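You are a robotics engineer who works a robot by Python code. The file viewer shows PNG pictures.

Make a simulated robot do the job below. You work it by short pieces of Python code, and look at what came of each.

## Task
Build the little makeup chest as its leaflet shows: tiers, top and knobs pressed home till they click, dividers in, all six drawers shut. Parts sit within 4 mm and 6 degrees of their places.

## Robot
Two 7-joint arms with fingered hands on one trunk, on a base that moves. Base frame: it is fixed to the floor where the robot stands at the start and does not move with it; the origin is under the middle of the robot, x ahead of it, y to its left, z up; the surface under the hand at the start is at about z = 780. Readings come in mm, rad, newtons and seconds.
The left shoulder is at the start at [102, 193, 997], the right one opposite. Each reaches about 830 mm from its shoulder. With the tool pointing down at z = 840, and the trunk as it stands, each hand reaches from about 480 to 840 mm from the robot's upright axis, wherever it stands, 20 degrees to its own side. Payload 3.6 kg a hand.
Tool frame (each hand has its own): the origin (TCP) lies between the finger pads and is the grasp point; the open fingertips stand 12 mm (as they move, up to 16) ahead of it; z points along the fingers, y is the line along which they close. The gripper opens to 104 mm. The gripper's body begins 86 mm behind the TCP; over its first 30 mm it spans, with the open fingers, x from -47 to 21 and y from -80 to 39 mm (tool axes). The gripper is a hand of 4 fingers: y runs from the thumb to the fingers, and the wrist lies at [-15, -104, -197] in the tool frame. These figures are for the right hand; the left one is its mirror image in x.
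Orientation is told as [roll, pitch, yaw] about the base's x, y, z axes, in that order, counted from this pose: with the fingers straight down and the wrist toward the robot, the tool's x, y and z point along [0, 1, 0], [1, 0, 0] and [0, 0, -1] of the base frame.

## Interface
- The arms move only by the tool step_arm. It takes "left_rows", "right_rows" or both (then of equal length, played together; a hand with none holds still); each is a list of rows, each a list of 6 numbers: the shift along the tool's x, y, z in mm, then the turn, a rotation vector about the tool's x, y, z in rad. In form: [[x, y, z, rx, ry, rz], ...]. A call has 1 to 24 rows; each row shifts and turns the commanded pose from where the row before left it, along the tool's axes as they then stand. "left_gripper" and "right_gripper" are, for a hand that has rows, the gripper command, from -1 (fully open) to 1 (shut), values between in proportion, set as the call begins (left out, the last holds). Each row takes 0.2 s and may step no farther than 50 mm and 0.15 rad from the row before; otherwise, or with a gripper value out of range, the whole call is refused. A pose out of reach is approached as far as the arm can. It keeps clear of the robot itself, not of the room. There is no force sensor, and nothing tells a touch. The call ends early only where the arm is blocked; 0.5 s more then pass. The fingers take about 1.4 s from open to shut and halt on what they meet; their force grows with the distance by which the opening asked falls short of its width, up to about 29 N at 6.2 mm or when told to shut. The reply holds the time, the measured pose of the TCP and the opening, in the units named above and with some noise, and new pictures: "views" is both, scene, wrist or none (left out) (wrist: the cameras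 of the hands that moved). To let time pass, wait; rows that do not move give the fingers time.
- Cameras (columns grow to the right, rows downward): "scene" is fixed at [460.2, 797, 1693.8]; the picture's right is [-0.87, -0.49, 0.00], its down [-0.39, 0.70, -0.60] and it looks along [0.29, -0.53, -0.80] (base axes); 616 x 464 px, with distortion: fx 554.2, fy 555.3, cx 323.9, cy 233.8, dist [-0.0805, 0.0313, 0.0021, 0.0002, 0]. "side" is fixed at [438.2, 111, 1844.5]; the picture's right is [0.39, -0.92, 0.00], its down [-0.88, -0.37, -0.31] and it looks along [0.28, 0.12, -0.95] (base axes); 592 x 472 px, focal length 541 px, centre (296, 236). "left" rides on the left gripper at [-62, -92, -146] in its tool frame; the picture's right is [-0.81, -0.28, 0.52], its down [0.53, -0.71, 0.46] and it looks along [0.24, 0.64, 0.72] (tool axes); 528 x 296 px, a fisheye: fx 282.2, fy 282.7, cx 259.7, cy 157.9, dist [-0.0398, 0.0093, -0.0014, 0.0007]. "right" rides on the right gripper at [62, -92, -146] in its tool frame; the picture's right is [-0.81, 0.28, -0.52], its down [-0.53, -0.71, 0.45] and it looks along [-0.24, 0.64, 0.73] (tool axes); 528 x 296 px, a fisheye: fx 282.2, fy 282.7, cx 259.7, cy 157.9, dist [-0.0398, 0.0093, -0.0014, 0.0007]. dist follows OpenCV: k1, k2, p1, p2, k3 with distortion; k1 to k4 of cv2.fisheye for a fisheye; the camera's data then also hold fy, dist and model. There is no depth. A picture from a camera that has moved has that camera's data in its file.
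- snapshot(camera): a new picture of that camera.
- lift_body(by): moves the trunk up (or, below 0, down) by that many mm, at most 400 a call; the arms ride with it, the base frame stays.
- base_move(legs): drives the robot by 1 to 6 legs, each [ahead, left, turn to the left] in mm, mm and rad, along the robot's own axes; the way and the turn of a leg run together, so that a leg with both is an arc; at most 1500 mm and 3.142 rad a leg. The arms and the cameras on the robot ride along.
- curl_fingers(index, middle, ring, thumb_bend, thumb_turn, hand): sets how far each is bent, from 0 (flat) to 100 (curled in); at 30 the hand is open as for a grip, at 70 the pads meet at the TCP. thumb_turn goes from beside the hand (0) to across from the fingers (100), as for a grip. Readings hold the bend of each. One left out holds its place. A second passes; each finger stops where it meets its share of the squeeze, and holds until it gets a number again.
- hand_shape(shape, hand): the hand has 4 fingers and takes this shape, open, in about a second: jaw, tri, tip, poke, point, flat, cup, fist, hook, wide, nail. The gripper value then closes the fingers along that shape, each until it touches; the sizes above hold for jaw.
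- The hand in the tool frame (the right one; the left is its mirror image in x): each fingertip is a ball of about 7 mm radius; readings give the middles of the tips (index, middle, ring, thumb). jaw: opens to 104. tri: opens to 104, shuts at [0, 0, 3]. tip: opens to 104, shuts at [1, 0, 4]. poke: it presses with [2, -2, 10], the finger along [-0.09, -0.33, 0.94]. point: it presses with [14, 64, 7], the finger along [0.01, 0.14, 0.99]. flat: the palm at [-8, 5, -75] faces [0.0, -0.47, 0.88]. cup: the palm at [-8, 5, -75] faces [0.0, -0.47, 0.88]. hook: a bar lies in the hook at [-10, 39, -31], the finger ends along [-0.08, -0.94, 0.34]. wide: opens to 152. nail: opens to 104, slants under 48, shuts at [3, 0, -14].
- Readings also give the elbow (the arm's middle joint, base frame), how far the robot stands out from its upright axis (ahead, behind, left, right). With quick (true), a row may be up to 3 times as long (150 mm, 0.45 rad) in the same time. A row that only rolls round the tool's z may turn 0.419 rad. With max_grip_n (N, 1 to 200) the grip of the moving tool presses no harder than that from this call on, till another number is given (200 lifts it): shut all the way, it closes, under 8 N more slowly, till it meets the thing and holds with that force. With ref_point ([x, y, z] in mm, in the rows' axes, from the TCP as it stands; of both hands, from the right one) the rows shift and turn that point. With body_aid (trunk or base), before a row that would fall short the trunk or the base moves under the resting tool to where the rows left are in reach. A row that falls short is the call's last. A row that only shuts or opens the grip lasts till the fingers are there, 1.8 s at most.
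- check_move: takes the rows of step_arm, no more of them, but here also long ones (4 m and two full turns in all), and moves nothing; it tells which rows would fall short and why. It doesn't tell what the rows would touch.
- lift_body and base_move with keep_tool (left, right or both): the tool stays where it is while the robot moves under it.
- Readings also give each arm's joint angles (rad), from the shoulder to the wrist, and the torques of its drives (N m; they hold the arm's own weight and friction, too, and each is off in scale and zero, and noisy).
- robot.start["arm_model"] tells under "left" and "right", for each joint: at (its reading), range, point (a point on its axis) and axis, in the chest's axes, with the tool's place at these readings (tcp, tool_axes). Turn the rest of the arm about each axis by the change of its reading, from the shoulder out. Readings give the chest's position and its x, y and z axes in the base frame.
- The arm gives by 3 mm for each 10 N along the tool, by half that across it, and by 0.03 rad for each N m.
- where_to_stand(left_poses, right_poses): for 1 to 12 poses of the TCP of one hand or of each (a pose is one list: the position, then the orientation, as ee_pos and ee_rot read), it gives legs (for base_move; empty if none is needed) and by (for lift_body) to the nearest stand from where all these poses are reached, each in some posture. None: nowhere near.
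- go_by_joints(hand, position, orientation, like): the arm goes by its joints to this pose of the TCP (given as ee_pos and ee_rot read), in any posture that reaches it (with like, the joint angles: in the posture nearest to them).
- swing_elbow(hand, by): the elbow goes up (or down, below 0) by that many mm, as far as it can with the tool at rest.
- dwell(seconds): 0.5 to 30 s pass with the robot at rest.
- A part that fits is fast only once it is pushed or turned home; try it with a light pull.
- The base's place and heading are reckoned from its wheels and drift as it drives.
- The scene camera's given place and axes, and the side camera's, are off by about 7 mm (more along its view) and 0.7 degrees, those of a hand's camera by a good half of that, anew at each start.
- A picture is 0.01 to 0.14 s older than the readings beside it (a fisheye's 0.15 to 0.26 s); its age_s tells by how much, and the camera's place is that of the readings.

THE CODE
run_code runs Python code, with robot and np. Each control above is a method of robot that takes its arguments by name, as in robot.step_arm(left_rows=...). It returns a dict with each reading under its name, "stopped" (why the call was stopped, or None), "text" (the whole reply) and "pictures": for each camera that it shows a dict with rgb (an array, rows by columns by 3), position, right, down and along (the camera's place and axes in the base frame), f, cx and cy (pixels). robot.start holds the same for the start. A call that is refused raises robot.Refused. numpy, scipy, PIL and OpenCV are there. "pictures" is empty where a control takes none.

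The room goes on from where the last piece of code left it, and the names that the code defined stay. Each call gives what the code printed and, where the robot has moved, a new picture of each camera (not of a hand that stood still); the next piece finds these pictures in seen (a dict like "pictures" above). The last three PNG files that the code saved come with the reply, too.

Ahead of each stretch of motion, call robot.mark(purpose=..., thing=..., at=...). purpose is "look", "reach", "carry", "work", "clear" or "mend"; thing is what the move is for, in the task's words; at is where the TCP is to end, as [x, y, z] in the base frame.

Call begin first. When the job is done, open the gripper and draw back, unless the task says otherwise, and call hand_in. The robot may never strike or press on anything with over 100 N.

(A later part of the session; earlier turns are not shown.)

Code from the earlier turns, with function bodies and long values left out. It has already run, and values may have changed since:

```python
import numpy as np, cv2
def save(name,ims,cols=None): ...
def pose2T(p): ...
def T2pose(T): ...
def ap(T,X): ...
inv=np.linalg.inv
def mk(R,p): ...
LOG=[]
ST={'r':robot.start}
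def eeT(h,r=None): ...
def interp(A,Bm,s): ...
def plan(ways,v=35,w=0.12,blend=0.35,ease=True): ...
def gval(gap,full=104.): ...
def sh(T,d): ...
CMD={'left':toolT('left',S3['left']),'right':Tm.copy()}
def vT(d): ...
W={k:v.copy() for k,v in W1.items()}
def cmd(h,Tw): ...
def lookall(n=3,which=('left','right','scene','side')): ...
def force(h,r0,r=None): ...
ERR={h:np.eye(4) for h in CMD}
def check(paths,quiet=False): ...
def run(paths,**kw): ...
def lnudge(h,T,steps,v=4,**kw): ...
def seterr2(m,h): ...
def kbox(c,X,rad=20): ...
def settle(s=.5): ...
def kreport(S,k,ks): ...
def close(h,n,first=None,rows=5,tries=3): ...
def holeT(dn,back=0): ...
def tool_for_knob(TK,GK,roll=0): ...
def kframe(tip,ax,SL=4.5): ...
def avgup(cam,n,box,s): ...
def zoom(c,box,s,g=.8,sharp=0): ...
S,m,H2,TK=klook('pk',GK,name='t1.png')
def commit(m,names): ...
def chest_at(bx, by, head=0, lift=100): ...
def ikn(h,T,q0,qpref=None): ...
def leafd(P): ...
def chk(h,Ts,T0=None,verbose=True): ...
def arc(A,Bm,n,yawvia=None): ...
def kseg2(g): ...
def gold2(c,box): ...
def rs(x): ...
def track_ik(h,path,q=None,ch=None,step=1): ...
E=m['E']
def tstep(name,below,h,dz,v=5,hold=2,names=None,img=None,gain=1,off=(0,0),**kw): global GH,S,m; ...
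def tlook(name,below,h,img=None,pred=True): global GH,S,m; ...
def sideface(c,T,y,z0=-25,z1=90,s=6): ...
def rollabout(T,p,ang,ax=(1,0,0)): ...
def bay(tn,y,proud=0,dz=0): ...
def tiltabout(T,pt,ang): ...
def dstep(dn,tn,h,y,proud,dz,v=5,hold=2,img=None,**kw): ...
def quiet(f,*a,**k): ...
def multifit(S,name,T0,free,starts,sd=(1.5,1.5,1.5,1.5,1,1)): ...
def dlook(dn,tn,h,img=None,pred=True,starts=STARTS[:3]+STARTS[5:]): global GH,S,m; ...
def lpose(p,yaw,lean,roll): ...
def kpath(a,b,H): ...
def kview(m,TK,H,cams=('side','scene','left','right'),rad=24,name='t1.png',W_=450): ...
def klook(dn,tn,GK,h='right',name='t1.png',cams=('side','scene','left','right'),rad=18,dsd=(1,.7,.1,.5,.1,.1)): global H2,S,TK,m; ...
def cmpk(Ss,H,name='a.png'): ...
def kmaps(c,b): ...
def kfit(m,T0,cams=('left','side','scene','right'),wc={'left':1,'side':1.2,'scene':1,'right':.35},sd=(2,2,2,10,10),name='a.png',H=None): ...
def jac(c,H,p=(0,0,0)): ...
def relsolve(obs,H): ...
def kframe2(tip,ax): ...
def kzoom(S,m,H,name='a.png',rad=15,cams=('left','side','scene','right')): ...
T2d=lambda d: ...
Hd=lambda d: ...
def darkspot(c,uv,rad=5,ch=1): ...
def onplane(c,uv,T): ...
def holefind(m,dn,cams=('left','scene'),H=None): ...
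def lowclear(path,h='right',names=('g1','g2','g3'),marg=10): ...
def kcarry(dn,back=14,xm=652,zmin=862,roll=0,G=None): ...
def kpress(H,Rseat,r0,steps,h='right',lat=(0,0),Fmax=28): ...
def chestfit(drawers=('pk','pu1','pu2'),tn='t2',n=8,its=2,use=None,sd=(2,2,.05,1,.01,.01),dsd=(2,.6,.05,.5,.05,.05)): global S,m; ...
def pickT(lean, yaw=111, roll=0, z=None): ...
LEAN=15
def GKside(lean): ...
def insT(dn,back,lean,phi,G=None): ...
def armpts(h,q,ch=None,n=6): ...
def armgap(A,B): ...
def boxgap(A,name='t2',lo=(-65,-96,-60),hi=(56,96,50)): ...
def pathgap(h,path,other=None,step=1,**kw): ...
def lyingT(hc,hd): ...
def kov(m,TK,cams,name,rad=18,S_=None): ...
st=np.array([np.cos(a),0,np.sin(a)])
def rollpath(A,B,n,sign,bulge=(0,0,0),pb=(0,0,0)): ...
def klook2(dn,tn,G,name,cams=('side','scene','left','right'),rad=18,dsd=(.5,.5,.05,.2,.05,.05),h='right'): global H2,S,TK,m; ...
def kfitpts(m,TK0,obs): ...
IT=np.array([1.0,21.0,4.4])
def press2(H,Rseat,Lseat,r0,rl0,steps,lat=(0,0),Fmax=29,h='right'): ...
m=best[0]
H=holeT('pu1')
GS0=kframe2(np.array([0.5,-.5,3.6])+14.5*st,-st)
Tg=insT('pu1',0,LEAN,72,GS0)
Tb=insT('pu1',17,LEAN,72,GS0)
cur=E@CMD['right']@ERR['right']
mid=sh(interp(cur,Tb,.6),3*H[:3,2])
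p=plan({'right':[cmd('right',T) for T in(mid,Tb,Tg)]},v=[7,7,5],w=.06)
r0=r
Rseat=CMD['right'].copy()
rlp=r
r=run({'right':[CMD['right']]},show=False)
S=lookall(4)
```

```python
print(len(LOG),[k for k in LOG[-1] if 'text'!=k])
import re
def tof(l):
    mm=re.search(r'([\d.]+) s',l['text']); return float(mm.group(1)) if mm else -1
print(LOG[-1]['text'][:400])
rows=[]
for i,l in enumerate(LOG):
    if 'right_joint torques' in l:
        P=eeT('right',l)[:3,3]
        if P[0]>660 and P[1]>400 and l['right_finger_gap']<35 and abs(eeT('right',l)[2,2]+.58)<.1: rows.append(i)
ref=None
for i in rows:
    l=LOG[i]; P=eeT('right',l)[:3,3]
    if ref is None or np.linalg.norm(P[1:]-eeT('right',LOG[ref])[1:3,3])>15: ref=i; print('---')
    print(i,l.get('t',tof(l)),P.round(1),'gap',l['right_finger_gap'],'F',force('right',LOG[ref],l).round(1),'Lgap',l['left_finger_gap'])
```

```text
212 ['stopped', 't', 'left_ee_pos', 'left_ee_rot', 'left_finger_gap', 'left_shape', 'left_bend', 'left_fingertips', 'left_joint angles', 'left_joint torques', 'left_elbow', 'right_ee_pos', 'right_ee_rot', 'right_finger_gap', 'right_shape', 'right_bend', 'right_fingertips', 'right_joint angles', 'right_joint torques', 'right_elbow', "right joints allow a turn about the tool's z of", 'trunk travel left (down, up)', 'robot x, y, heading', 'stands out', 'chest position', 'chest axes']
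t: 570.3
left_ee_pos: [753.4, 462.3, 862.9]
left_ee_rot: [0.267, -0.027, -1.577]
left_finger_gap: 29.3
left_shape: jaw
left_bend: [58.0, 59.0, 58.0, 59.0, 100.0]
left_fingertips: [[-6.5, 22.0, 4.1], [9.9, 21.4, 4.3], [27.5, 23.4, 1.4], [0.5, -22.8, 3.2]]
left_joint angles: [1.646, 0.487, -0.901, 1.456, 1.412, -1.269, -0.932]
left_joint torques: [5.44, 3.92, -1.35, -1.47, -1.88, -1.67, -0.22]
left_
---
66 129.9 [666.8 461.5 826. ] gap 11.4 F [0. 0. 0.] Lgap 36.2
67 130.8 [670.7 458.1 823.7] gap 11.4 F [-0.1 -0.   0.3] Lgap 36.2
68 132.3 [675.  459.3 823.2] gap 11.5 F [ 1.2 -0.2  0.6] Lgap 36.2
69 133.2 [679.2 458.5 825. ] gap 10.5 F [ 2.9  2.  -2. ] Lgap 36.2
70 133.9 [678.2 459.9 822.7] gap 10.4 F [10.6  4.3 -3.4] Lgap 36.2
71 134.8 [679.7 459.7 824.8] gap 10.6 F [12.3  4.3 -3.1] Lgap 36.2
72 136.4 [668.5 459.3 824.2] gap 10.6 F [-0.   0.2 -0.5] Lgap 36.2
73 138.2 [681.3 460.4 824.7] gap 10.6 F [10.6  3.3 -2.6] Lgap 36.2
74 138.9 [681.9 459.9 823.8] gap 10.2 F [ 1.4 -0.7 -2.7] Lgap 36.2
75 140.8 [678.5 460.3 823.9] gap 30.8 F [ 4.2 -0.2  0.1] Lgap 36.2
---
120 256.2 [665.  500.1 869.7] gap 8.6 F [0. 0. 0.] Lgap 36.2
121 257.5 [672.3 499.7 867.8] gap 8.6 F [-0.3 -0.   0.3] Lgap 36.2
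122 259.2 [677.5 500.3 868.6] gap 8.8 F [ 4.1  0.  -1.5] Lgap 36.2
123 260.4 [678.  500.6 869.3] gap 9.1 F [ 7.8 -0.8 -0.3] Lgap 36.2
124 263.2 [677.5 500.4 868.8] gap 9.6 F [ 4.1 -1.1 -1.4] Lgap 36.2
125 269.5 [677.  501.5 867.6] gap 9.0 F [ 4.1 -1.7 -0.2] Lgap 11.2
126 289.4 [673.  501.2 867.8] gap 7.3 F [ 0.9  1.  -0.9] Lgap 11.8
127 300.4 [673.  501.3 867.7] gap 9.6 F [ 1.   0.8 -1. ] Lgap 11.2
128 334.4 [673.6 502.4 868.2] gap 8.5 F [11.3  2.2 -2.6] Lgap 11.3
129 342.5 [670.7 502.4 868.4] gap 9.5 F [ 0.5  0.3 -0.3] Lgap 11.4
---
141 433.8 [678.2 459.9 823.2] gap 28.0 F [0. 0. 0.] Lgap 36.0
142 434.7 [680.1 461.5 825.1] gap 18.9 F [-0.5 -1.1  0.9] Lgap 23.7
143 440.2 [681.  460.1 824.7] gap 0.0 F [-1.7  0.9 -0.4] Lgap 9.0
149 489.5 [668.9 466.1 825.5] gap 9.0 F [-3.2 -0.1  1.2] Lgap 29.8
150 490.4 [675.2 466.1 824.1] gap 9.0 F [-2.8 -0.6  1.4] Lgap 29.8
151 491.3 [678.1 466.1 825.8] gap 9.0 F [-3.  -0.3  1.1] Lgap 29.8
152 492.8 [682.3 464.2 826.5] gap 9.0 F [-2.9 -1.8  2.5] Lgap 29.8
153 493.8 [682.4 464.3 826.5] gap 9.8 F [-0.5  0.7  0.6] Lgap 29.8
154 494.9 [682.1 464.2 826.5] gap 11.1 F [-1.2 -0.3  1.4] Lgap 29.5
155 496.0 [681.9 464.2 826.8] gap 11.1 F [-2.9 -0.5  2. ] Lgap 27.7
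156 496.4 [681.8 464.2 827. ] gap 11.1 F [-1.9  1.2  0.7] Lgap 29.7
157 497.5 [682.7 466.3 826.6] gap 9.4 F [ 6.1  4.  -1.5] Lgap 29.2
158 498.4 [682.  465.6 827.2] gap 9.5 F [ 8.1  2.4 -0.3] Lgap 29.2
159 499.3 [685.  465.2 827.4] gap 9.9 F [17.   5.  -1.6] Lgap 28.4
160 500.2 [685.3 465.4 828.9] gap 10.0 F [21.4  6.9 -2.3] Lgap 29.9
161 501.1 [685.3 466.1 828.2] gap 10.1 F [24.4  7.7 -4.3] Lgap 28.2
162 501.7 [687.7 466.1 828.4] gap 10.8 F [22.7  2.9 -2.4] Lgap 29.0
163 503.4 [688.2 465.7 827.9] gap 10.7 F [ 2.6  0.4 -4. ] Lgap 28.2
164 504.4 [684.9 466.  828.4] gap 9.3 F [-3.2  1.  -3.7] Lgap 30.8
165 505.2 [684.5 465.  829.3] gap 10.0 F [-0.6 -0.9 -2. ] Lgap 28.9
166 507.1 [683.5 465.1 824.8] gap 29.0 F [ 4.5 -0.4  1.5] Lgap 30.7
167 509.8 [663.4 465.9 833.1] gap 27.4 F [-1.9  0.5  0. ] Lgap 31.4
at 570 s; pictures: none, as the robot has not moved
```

```python
for i in range(119,141):
    l=LOG[i]; T=eeT('right',l); ref=120 if i<130 else 131
    print(i,l['t'],T[:3,3].round(1),T[:3,2].round(2),'gap',l['right_finger_gap'],'F',force('right',LOG[ref],l).round(1),'L',eeT('left',l)[:3,3].round(1),l['left_finger_gap'],'thumb',l['right_fingertips'][3])
for i in range(178,212):
    l=LOG[i]; T=eeT('right',l); ref=181 if i<195 else (198 if i<207 else 207)
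    print(i,l['t'],T[:3,3].round(1),'gap',l['right_finger_gap'],'F',force('right',LOG[ref],l).round(1),'thumb',l['right_fingertips'][3])
```

```text
119 251.9 [675.3 -34.9 848.7] [-0.03  0.54 -0.84] gap 8.9 F [1.4 2.  1.4] L [742.4 613.3 904.9] 36.2 thumb [2.4, -12.8, 2.7]
120 256.2 [665.  500.1 869.7] [ 0.81  0.1  -0.58] gap 8.6 F [0. 0. 0.] L [742.4 613.4 904.7] 36.2 thumb [-0.4, -12.6, 4.1]
121 257.5 [672.3 499.7 867.8] [ 0.81  0.1  -0.58] gap 8.6 F [-0.3 -0.   0.3] L [742.4 613.4 904.7] 36.2 thumb [-0.4, -12.6, 4.1]
122 259.2 [677.5 500.3 868.6] [ 0.8   0.1  -0.58] gap 8.8 F [ 4.1  0.  -1.5] L [742.2 613.5 904.8] 36.2 thumb [1.3, -13.7, 2.6]
123 260.4 [678.  500.6 869.3] [ 0.8   0.1  -0.59] gap 9.1 F [ 7.8 -0.8 -0.3] L [741.8 613.5 905. ] 36.2 thumb [1.7, -12.6, 2.8]
124 263.2 [677.5 500.4 868.8] [ 0.81  0.1  -0.58] gap 9.6 F [ 4.1 -1.1 -1.4] L [739.5 545.9 872.7] 36.2 thumb [0.5, -12.7, 0.9]
125 269.5 [677.  501.5 867.6] [ 0.81  0.1  -0.58] gap 9.0 F [ 4.1 -1.7 -0.2] L [739.6 546.4 872.9] 11.2 thumb [0.2, -12.3, 3.4]
126 289.4 [673.  501.2 867.8] [ 0.81  0.1  -0.58] gap 7.3 F [ 0.9  1.  -0.9] L [740.6 545.3 872.5] 11.8 thumb [-4.0, -12.6, 2.6]
127 300.4 [673.  501.3 867.7] [ 0.81  0.1  -0.58] gap 9.6 F [ 1.   0.8 -1. ] L [741.  545.4 872.7] 11.2 thumb [3.2, -14.6, 2.2]
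128 334.4 [673.6 502.4 868.2] [ 0.8   0.1  -0.59] gap 8.5 F [11.3  2.2 -2.6] L [739.9 546.5 871.1] 11.3 thumb [0.9, -13.8, 2.8]
129 342.5 [670.7 502.4 868.4] [ 0.81  0.1  -0.58] gap 9.5 F [ 0.5  0.3 -0.3] L [739.8 546.3 871.1] 11.4 thumb [-3.5, -14.5, 2.7]
130 366.8 [672.8 500.7 869.4] [ 0.88  0.16 -0.46] gap 8.7 F [-0.3  1.3  0.7] L [739.8 546.1 871.1] 12.3 thumb [1.2, -14.2, 3.3]
131 387.7 [675.2 502.4 867.7] [ 0.88  0.16 -0.46] gap 9.7 F [0. 0. 0.] L [739.6 546.1 870.9] 12.3 thumb [0.9, -14.0, 3.2]
132 397.1 [675.9 502.6 866.4] [ 0.87  0.16 -0.46] gap 9.5 F [ 1.2 -0.5  1.1] L [739.6 546.1 871. ] 12.3 thumb [0.9, -14.0, 3.2]
133 398.6 [677.7 502.4 867.5] [ 0.87  0.16 -0.46] gap 8.5 F [8.8 3.8 0. ] L [739.6 546.3 871.1] 9.8 thumb [1.0, -12.0, 2.3]
134 400.1 [678.  502.4 867.6] [ 0.87  0.16 -0.46] gap 8.7 F [16.2  6.3 -2.1] L [739.6 546.6 871.3] 9.3 thumb [1.0, -12.0, 2.3]
135 401.7 [678.7 502.9 868.8] [ 0.87  0.16 -0.46] gap 8.8 F [23.7 10.  -5.3] L [738.4 545.6 871.7] 10.1 thumb [1.3, -11.6, 2.3]
136 409.0 [678.1 503.2 869. ] [ 0.88  0.15 -0.46] gap 8.5 F [1.8 0.6 1.2] L [739.8 546.3 871.7] 10.4 thumb [1.3, -12.6, 2.6]
137 410.3 [677.7 503.  868.8] [ 0.87  0.15 -0.46] gap 7.5 F [3.1 0.8 1.6] L [739.6 546.2 871.9] 9.8 thumb [0.5, -12.4, 3.5]
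138 414.4 [676.3 501.2 867.9] [ 0.88  0.15 -0.46] gap 7.8 F [-5.6 -2.8  0.6] L [739.6 546.4 871.9] 10.2 thumb [1.1, -12.7, 2.0]
139 427.4 [677.2 500.8 867.9] [ 0.87  0.16 -0.46] gap 8.1 F [ 3.   2.5 -1.7] L [739.5 546.5 872. ] 10.2 thumb [0.5, -12.8, 2.4]
140 430.8 [674.9 503.1 866.1] [ 0.87  0.16 -0.46] gap 28.6 F [7.2 1.6 1.2] L [742.2 545.7 871.2] 36.0 thumb [-0.2, -22.6, 3.4]
178 530.2 [679.9 422.6 867.2] gap 9.3 F [ 0.4  0.4 -0.3] thumb [-0.3, -12.4, 2.7]
179 531.5 [680.7 422.8 864.4] gap 7.9 F [ 3.9  1.1 -0.9] thumb [-0.5, -12.4, 3.2]
180 532.8 [681.3 422.1 868.7] gap 7.8 F [ 0.2  1.8 -1.7] thumb [0.1, -11.6, 2.9]
181 533.8 [683.7 421.6 867.1] gap 7.8 F [0. 0. 0.] thumb [0.1, -11.6, 2.9]
182 535.7 [683.7 422.6 867.1] gap 7.8 F [-0.6  0.5  0.5] thumb [0.1, -11.6, 2.9]
183 536.8 [686.9 423.4 868. ] gap 7.7 F [ 6.2  1.4 -0.1] thumb [-1.1, -11.3, 2.9]
184 537.5 [686.9 422.  868.4] gap 7.2 F [ 9.2  1.6 -0.6] thumb [-1.1, -11.3, 2.9]
185 538.4 [690.  421.3 868. ] gap 7.0 F [15.9  2.5 -2.5] thumb [-2.9, -11.6, 3.4]
186 539.3 [690.5 421.6 867.7] gap 6.7 F [17.5  2.2 -2.2] thumb [-4.9, -11.5, 1.8]
187 539.9 [690.7 421.6 867.7] gap 6.7 F [21.7  2.3 -2.6] thumb [-6.3, -12.1, 1.4]
188 541.4 [689.6 420.5 867.8] gap 6.7 F [ 6.5  4.7 -1.3] thumb [-3.1, -11.0, 3.5]
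189 542.3 [688.7 421.4 867.8] gap 7.1 F [ 3.4  2.6 -0.6] thumb [-3.3, -11.6, 3.0]
190 543.2 [687.7 421.4 868.1] gap 7.3 F [-3.8  1.9  1.8] thumb [-3.3, -11.6, 3.0]
191 543.6 [687.8 421.3 868.2] gap 6.5 F [-3.4  3.2  0.2] thumb [-3.3, -11.6, 3.0]
192 545.2 [684.9 420.1 866.2] gap 7.8 F [ 1.1  1.4 -1.1] thumb [-4.9, -12.2, 2.6]
193 545.8 [684.9 420.1 866.2] gap 7.8 F [ 0.8  0.4 -0.4] thumb [-4.9, -12.2, 2.6]
194 546.9 [682.6 420.2 866.5] gap 7.7 F [-1.1 -0.   1. ] thumb [-4.9, -12.2, 2.6]
195 548.7 [682.7 419.3 867.4] gap 7.7 F [-7.4  0.3 -0.9] thumb [-4.9, -12.2, 2.6]
196 550.4 [687.  418.  867.1] gap 7.7 F [-7.3 -0.3 -0.9] thumb [-5.4, -10.4, 3.2]
197 551.9 [690.9 418.3 868.9] gap 7.3 F [-3.8  0.7 -1.7] thumb [-5.3, -10.2, 1.9]
198 553.8 [689.  417.6 868.5] gap 29.0 F [0. 0. 0.] thumb [-2.4, -22.2, 2.7]
199 555.7 [675.2 429.1 886.9] gap 29.4 F [-6.7  0.7 -2.4] thumb [0.6, -22.3, 2.8]
200 556.9 [683.9 430.8 885.7] gap 28.6 F [-0.4 -0.  -2.7] thumb [0.4, -21.3, 2.5]
201 558.0 [682.8 430.4 887.4] gap 27.2 F [ 9.2 -0.2 -3. ] thumb [0.4, -21.3, 2.5]
202 559.1 [686.6 430.7 887.2] gap 29.2 F [21.2  1.4 -3.5] thumb [0.4, -21.3, 2.5]
203 560.2 [690.  427.6 886.5] gap 28.2 F [21.4  5.  -2.8] thumb [0.4, -21.3, 2.5]
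204 561.0 [699.  426.4 885.1] gap 26.5 F [13.6  7.5 -0.3] thumb [0.4, -21.3, 2.5]
205 563.5 [691.1 429.3 888.5] gap 27.2 F [-6.4 -0.  -1.4] thumb [1.1, -20.9, 3.0]
206 565.8 [700.1 418.2 866.2] gap 27.2 F [-6.6  0.9 -1.1] thumb [1.1, -20.9, 3.0]
207 567.5 [701.1 417.8 866.2] gap 10.2 F [0. 0. 0.] thumb [0.3, -13.2, 3.4]
208 568.5 [698.4 417.8 866.5] gap 10.5 F [-6.3 -0.4  1.7] thumb [2.4, -13.1, 3.1]
209 569.1 [698.4 417.8 866.5] gap 10.5 F [-6.6 -0.3  2.1] thumb [2.4, -13.1, 3.1]
210 569.8 [692.3 417.2 864.5] gap 10.5 F [-1.2  0.1  1.4] thumb [0.6, -13.4, 3.1]
211 570.3 [692.5 417.3 864.6] gap 10.5 F [-0.6  0.6  0.3] thumb [0.6, -13.4, 3.1]
at 570 s; pictures: none, as the robot has not moved
```

```python
klook2('pu1','t2',GS0,'t2.png',cams=('left','right'),rad=15)
kzoom(S,m,H2@mk(np.eye(3),[0,0,5]),'a.png',rad=14,cams=('left','right'))
```

```text
n 6693 med 0.192
pu1 [712.29 419.78 846.64   4.36  -0.01   0.  ] d [ 0.04 -0.07  0.   -0.05 -0.01 -0.  ] sd [0.14 0.26 0.05 0.14 0.05 0.05]
t2 [758.73 463.55 842.54   4.36  -0.01   0.01] d [ 0.1   0.   -0.01 -0.05  0.    0.  ] sd [0.12 0.11 0.05 0.04 0.01 0.01]
cams {'left': [2.49, 1.61, -0.81, 0.16, -0.03, 0.03], 'right': [-0.84, 0.36, 0.23, -0.11, 0.08, -0.04], 'scene': [0.1, -0.02, 0.02, 0.0, 0.0, -0.02], 'side': [0.05, -0.05, -0.09, -0.0, -0.0, 0.01]} E [-0.  0. -0.]
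rel [-49.63 -40.11   4.11  -0.01  -0.01  -0.  ] back bottom [ 46.97 -40.12   4.12] back top [ 46.97 -40.12  37.12]
tip (up,left,out) [0.04 0.08 3.53] axis [ 0. -0.  1.]
at 570 s; pictures: t2.png, a.png
```

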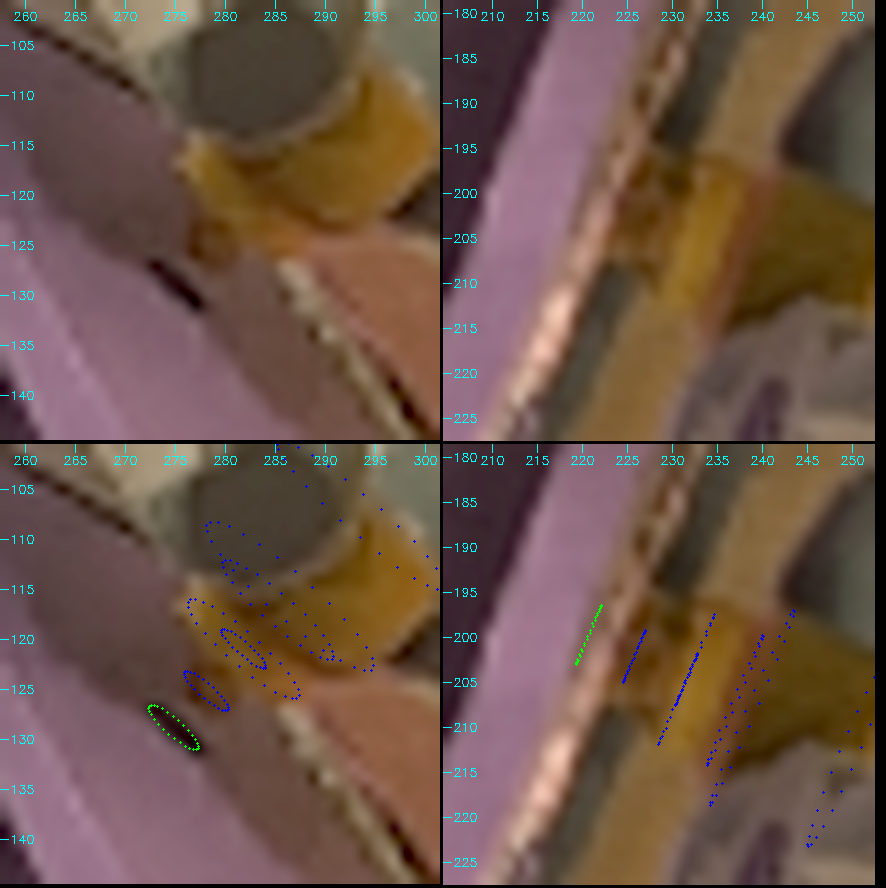

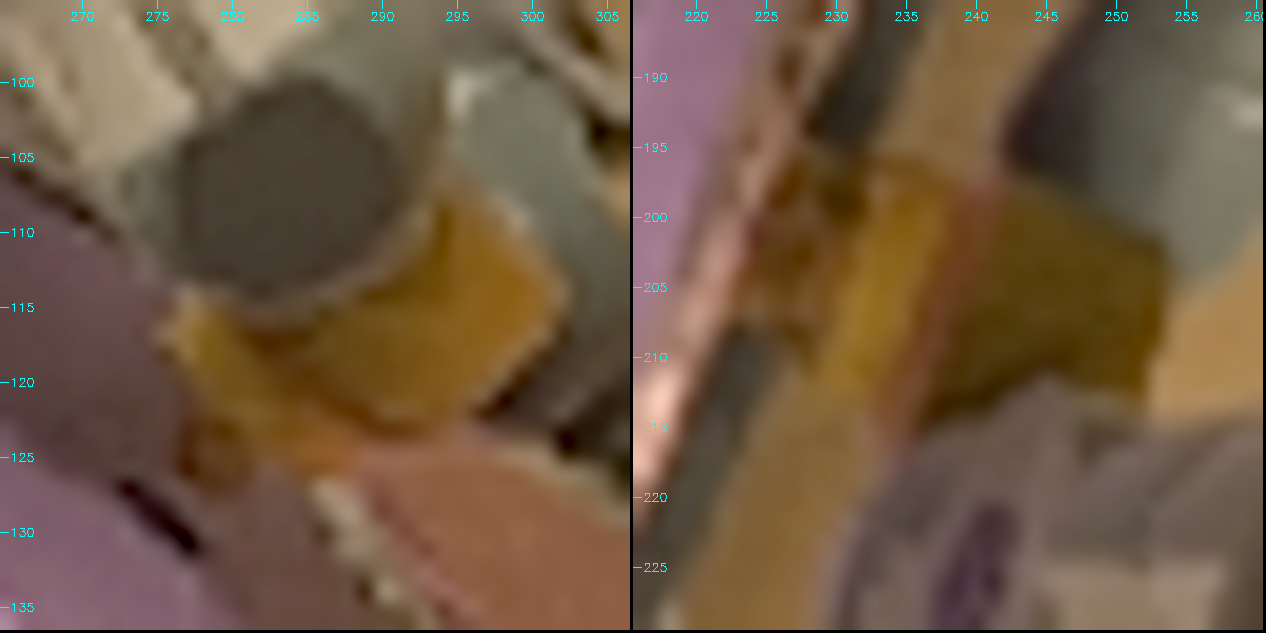

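```python
robot.mark(purpose='work',thing='press the small knob home again in the right purple drawer',at=Tg[:3,3].round().tolist())
r=lnudge('right',H,[[0,0,-3.2]],v=1.2,hold=2); r0=r
klook2('pu1','t2',GS0,'t1.png',cams=('left','right'),rad=13)
```

```text
t571.3 right pos [695.9 418.4 865.7] err [0.66 1.85 0.18] [-0.51  0.43 -0.07] gap 10.5 q [2.44, 0.64, -2.21, 1.81, 1.99, -0.48, 2.57] elb [497.6, 58.5, 1154.5]
n 6562 med 0.186
pu1 [712.35 419.81 846.64   4.38  -0.02   0.  ] d [ 0.09 -0.04  0.   -0.04 -0.01 -0.  ] sd [0.13 0.26 0.05 0.14 0.05 0.05]
t2 [758.73 463.58 842.54   4.34  -0.01   0.01] d [ 0.1   0.03 -0.01 -0.07  0.    0.  ] sd [0.12 0.12 0.05 0.04 0.01 0.01]
cams {'left': [2.84, 1.87, -0.7, -0.01, 0.06, 0.06], 'right': [-1.34, -0.25, 1.19, -0.07, 0.05, -0.03], 'scene': [0.09, -0.01, 0.0, 0.0, 0.0, -0.02], 'side': [0.04, -0.06, -0.09, 0.0, -0.0, 0.01]} E [0. 0. 0.]
rel [-49.57 -40.12   4.11   0.03  -0.02  -0.  ] back bottom [ 47.03 -40.07   4.14] back top [ 47.02 -40.07  37.14]
tip (up,left,out) [-0.03  0.    0.61] axis [ 0. -0.  1.]
at 571 s; pictures: scene, side, t1.png
```

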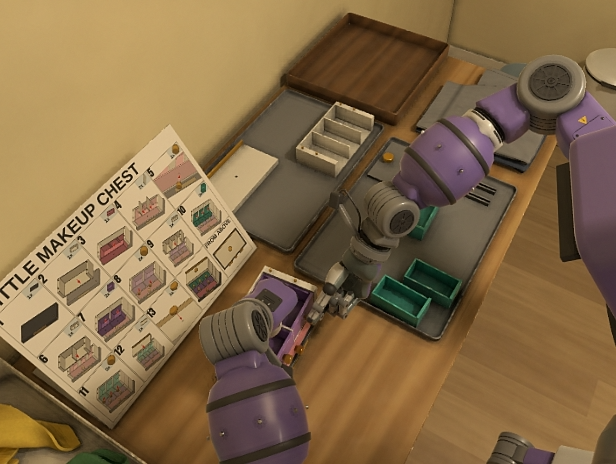

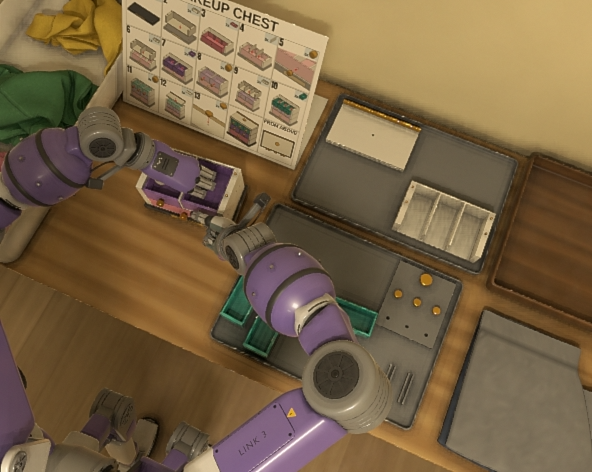

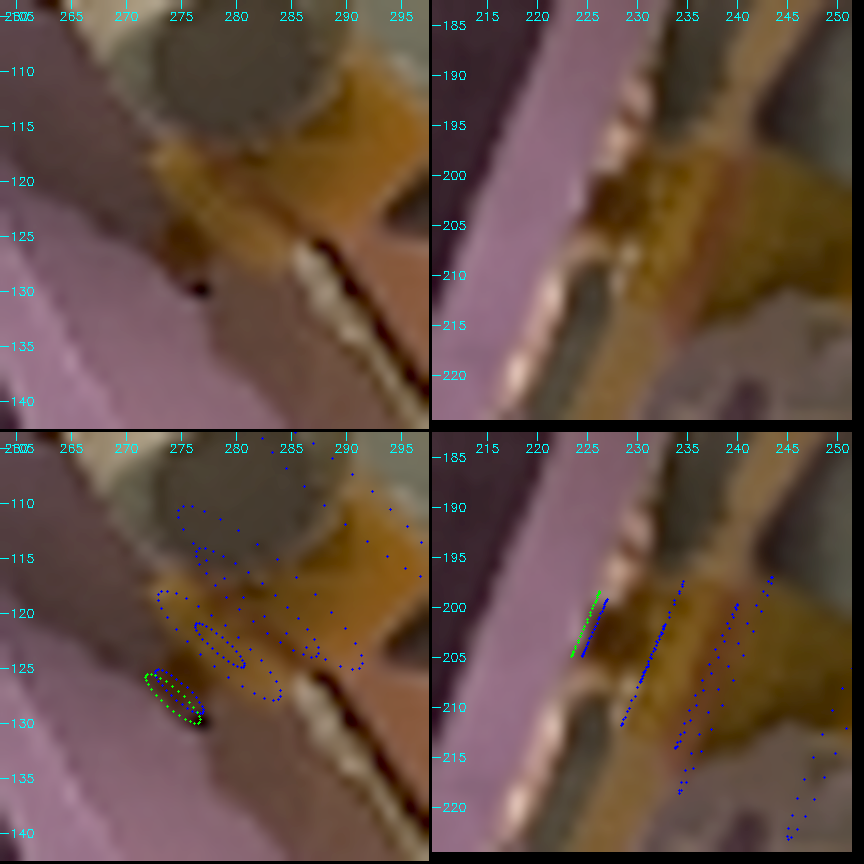

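```python
Rseat=CMD['right'].copy(); ims=[]
def snapk(H,cam='right',rad=12):
    S=lookall(4,(cam,)); c=m['cams'][cam]; b=kbox(c,ap(H,[0,0,3]),rad); return zoom(S[cam],b,int(400/(b[2]-b[0])),.7,.5)
for a in(3.0,4.4):
    r=kpress(H,Rseat,r0,((a,None),),lat=(-.05,.05)); ims.append(snapk(H,'right')); ims.append(snapk(H,'left'))
save('b.png',ims,4)
```

```text
a 3.0 F [-0.3 -0.1  0.6] tcp in hole frame [-0.  -3.6 15. ] gap 10.5 [2.4, 11.5, 3.9] [0.2, -12.9, 2.8]
a 4.4 F [ 0.7 -0.9  1.3] tcp in hole frame [ 0.8 -4.1 14.1] gap 10.6 [2.4, 11.5, 3.9] [0.2, -12.9, 2.8]
at 572 s; pictures: scene, right, side, b.png
```

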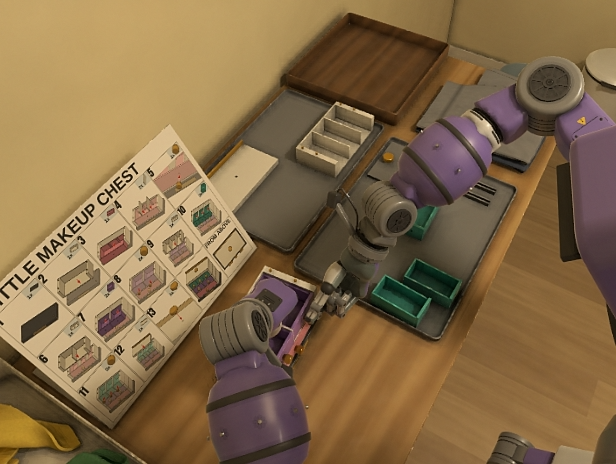

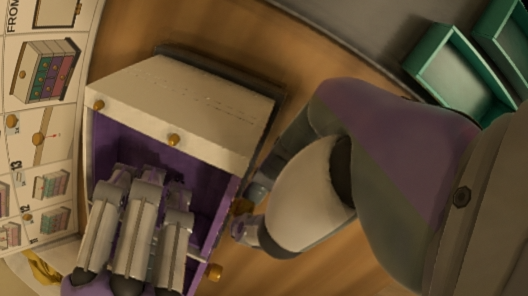

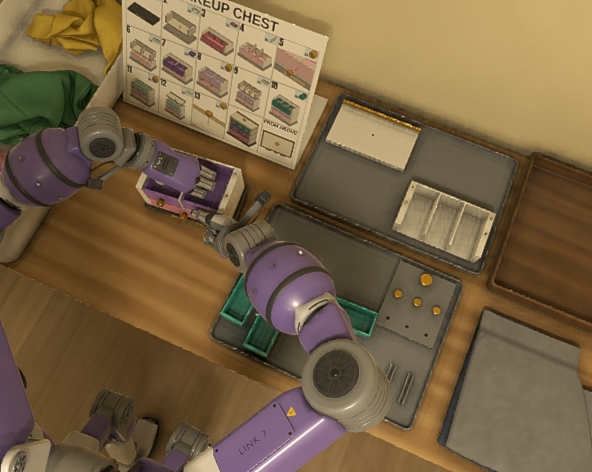

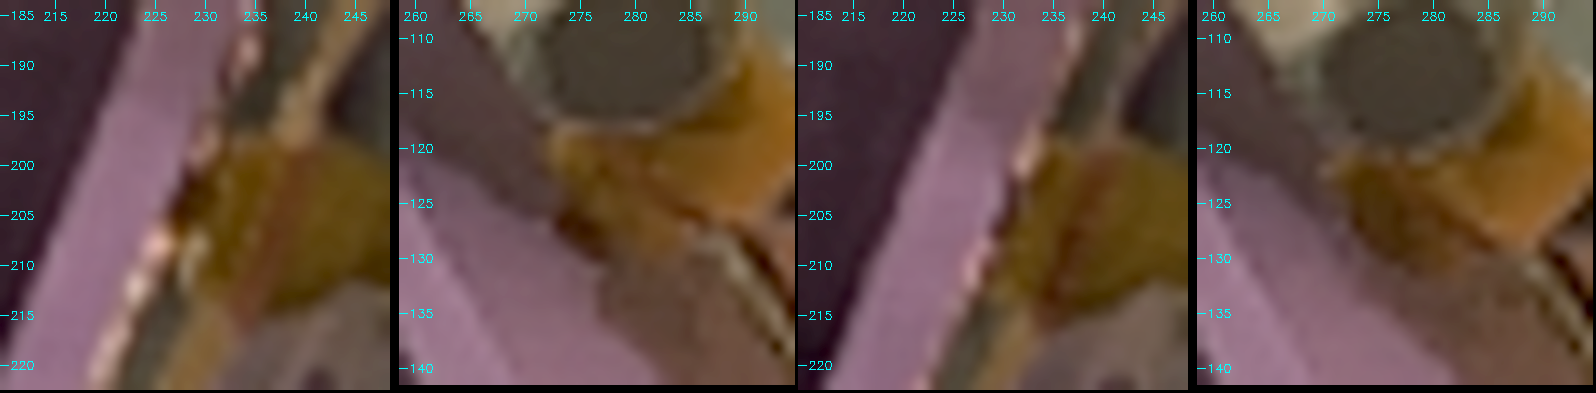

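```python
ims=[];ims2=[]
for a,g in((5.8,None),(7.2,None),(8.8,13),(11,16),(13.5,None)):
    r=kpress(H,Rseat,r0,((a,g),),lat=(0,0.02)); ims.append(snapk(H,'right')); ims2.append(snapk(H,'left'))
save('a.png',ims+ims2,5)
```

```text
a 5.8 F [ 2.2 -0.7  1.1] tcp in hole frame [ 0.8 -4.9 12.6] gap 10.6 [2.4, 11.5, 3.9] [0.2, -12.9, 2.8]
a 7.2 F [ 4.4 -1.1  1.2] tcp in hole frame [ 0.6 -4.9 12.1] gap 10.8 [2.4, 11.5, 3.9] [0.2, -12.9, 2.8]
a 8.8 F [6.4 0.2 0.1] tcp in hole frame [-1.4 -4.6 12.2] gap 9.3 [1.0, 11.0, 4.8] [-1.6, -13.4, 3.2]
a 11 F [12.2  1.4  0. ] tcp in hole frame [-1.6 -4.4 12. ] gap 9.7 [3.0, 11.7, 4.1] [-0.3, -12.9, 1.6]
a 13.5 F [19.7  2.6 -0.8] tcp in hole frame [-0.1 -4.3 12.5] gap 9.3 [4.9, 10.7, 3.8] [0.0, -12.8, 3.6]
at 576 s; pictures: scene, side, a.png
```

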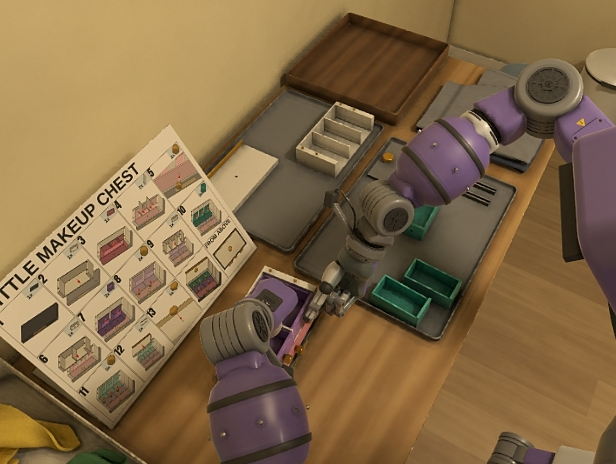

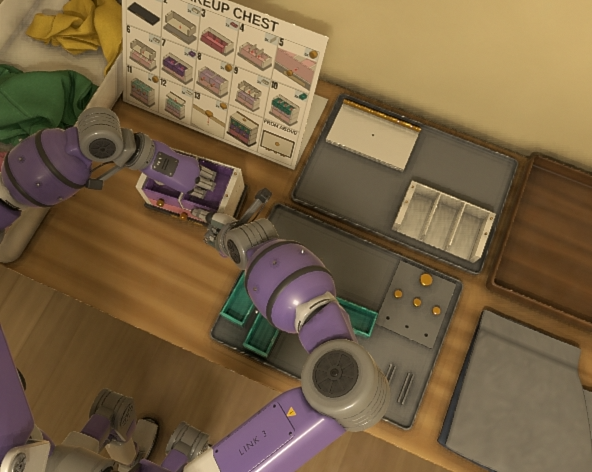

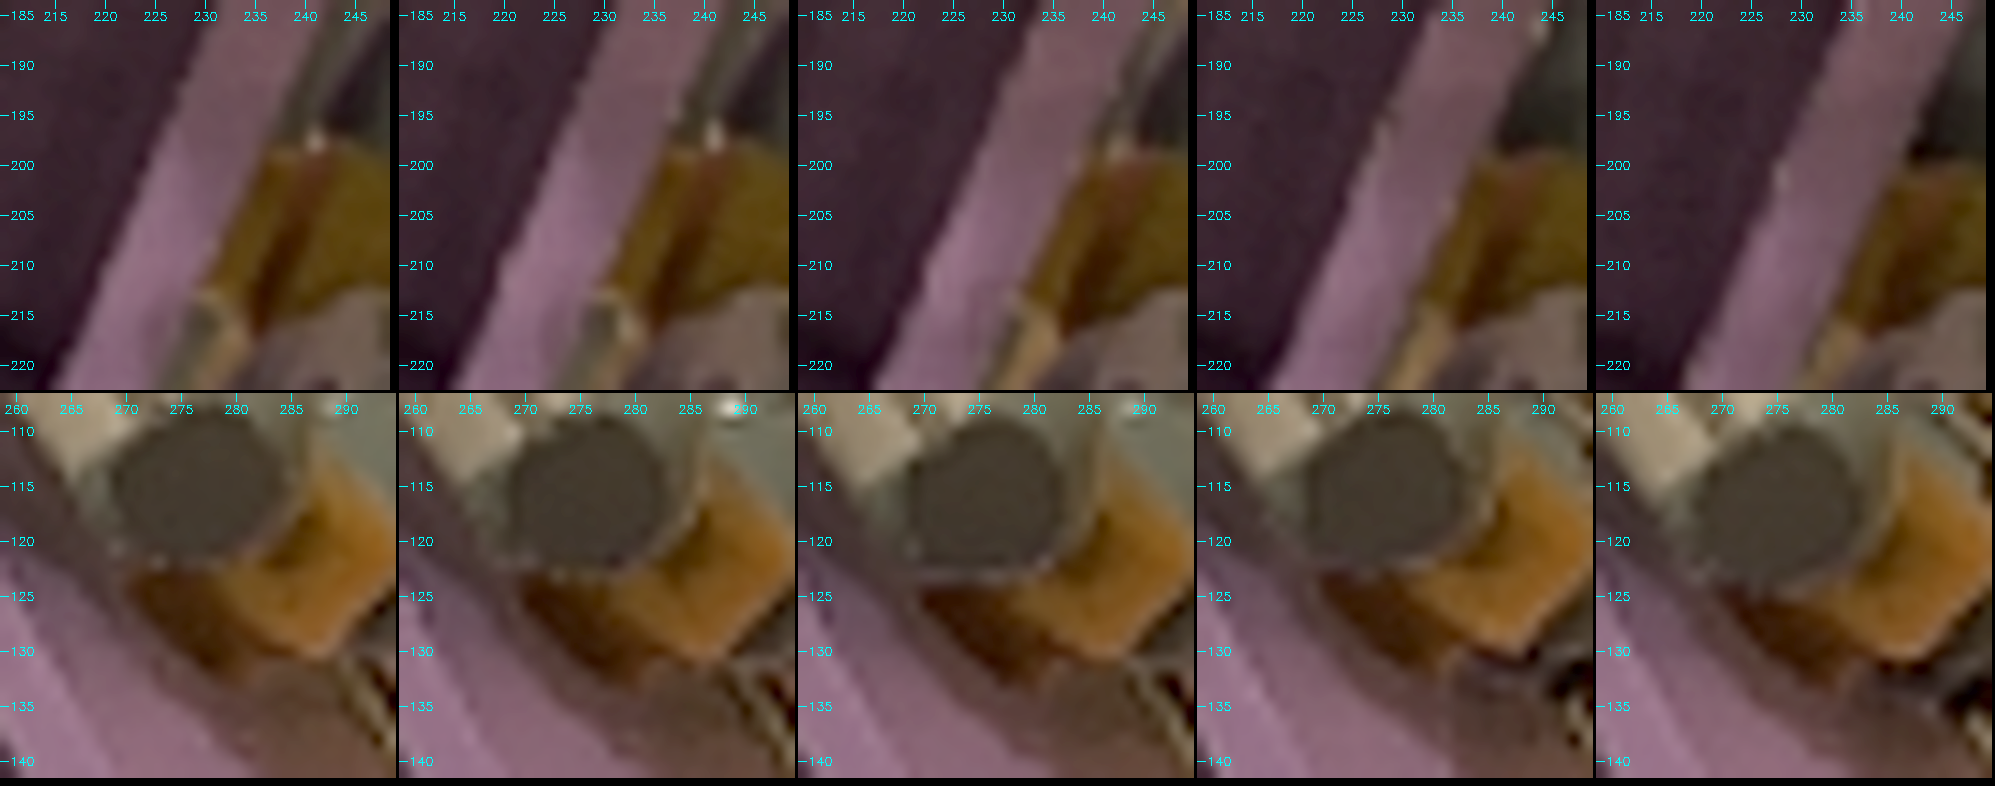

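```python
ims=[];ims2=[]
for a,g in((9,11),(6,None),(4.2,None),(3.0,None),(2.2,None)):
    r=kpress(H,Rseat,r0,((a,g),),lat=(0,0.02)); ims.append(snapk(H,'right')); ims2.append(snapk(H,'left'))
    if force('right',r0)[0]<-2.6: break
save('b.png',ims+ims2,len(ims))
```

```text
a 9 F [3.8 0.2 2.3] tcp in hole frame [ 0.8 -4.   9.6] gap 10.2 [0.6, 10.7, 3.6] [-2.5, -12.7, 2.0]
a 6 F [-1.  -0.2  2.5] tcp in hole frame [-0.5 -5.4 11.8] gap 10.9 [1.5, 11.4, 3.7] [-2.2, -13.3, 3.2]
a 4.2 F [-3.3 -0.9  2.8] tcp in hole frame [-0.4 -5.4 12.2] gap 10.9 [1.5, 11.4, 3.7] [-2.2, -13.3, 3.2]
at 578 s; pictures: scene, side, b.png
```

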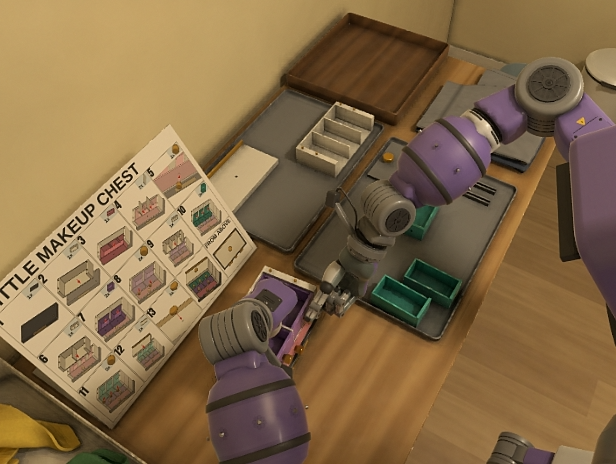

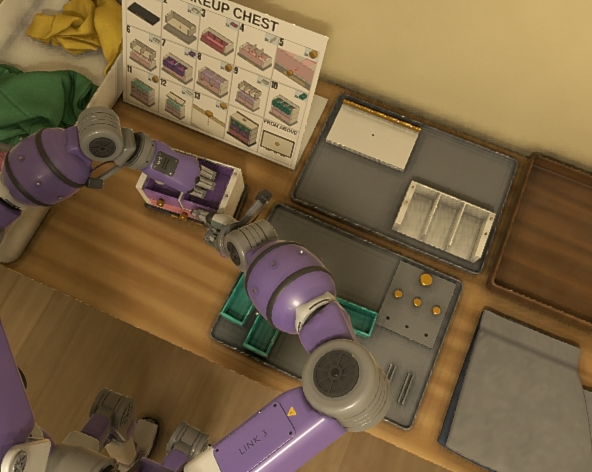

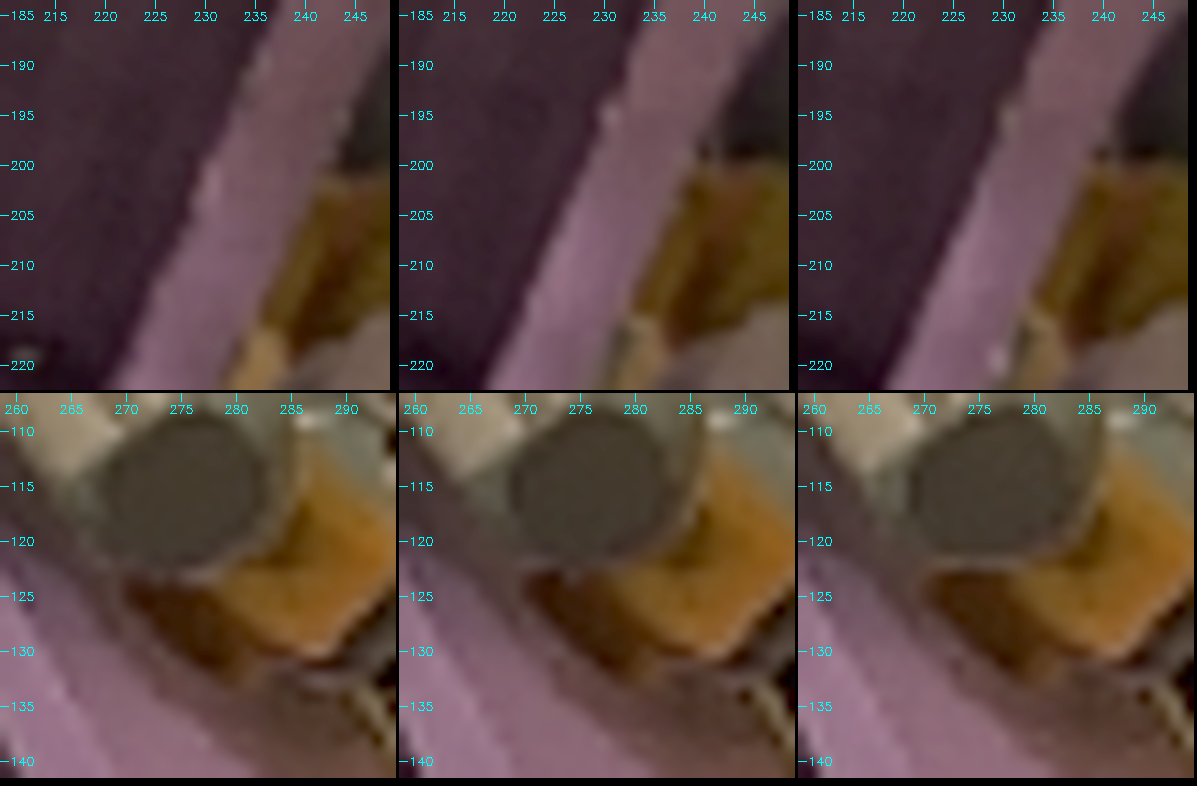

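```python
ims=[];ims2=[]
for d in([-1.1,.3,0],[-.9,.2,0]):
    r=lnudge('right',H,[d],v=.7,hold=1,show=False); print(force('right',r0),ap(inv(H),(E@eeT('right'))[:3,3])); ims.append(snapk(H,'right')); ims2.append(snapk(H,'left'))
    if force('right',r0)[2]<0: break
save('a.png',ims+ims2,len(ims))
```

```text
[-5.07 -0.17  0.58] [-0.74 -5.22 12.31]
[-5.48  1.   -1.41] [-0.84 -3.97 10.5 ]
at 580 s; pictures: scene, side, a.png
```

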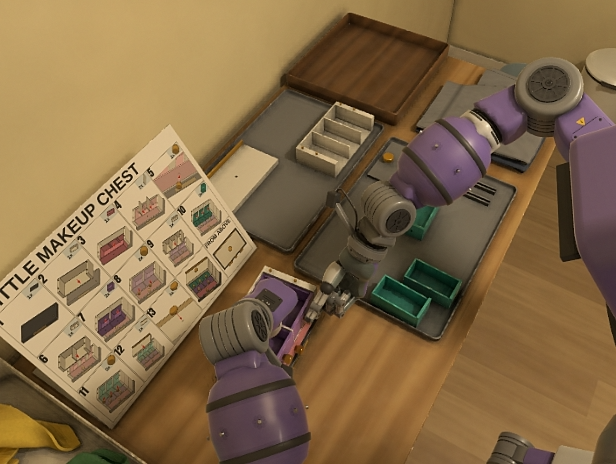

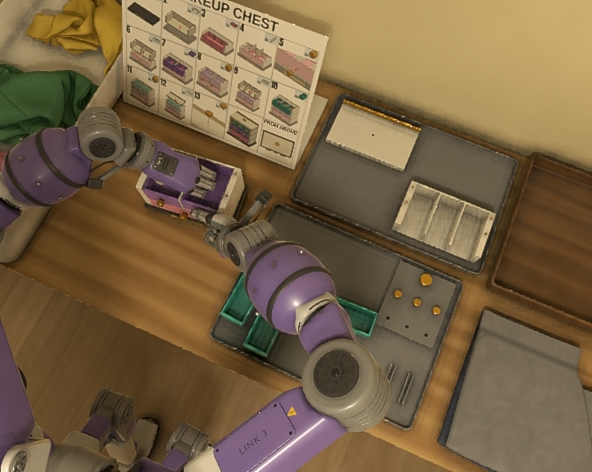

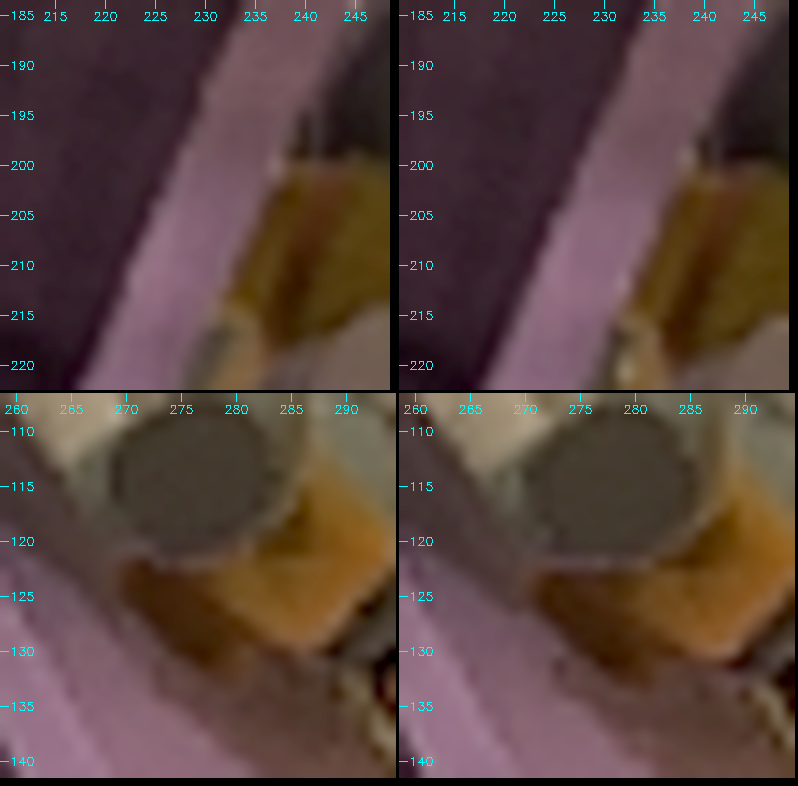

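```python
r=lnudge('right',H,[[.8,0,-4.0]],v=2,hold=0,show=False); print(force('right',r0))
robot.mark(purpose='clear',thing='small knob on the right purple drawer',at=(E@CMD['right'])[:3,3].round().tolist())
r=run({'right':[CMD['right']]*3},grip={'right':gval(28)},max_grip_n=200); print(force('right',r0))
last=None
for i,l in enumerate(LOG):
    b=np.round(l['robot x, y, heading'],2).tolist()
    if last is None or np.linalg.norm(np.array(b[:2])-last[:2])>5: print(i,l['t'],b,l['chest position'],l['stands out'],'R',l['right_ee_pos'],'L',l['left_ee_pos']); last=np.array(b)
print(ST['r']['stands out'],ST['r']['trunk travel left (down, up)'])
S=lookall(4); kzoom(S,m,H,'t1.png',rad=22,cams=('left','right'))
```

```text
[ 0.45  3.14 -1.61]
t582.8 right pos [704.1 420.5 865.2] err [0.74 2.69 0.88] [-0.34  0.46 -0.01] gap 32.8 q [2.41, 0.63, -2.18, 1.77, 2.0, -0.5, 2.55] elb [497.1, 62.2, 1150.3]
[-1.63 -2.13  2.55]
0 2.0 [229.0, -28.4, 0.0] [319.0, -28.9, 1009.4] [554.0, 294.0, 566.0, 411.0] R [710.8, -104.9, 1036.9] L [663.9, 317.6, 1003.3]
1 3.6 [348.1, -31.7, -0.0] [433.8, -28.4, 1009.4] [554.0, 294.0, 566.0, 411.0] R [826.0, -105.0, 1037.8] L [778.9, 317.9, 1002.3]
7 23.3 [72.3, 418.5, 0.01] [157.6, 419.2, 1012.0] [700.0, 294.0, 352.0, 398.0] R [729.3, 330.3, 897.7] L [735.1, 497.3, 898.7]
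81 152.6 [241.1, 416.9, 0.01] [309.1, 419.4, 1105.6] [706.0, 279.0, 505.0, 356.0] R [899.2, 207.7, 872.9] L [833.9, 621.3, 911.8]
85 158.6 [155.3, 417.0, 0.01] [220.2, 417.6, 1105.1] [710.0, 279.0, 505.0, 344.0] R [811.9, 216.8, 869.2] L [743.9, 620.3, 911.1]
[637.0, 280.0, 397.0, 435.0] [-328.0, 208.0]
at 583 s; pictures: scene, right, side, t1.png
```

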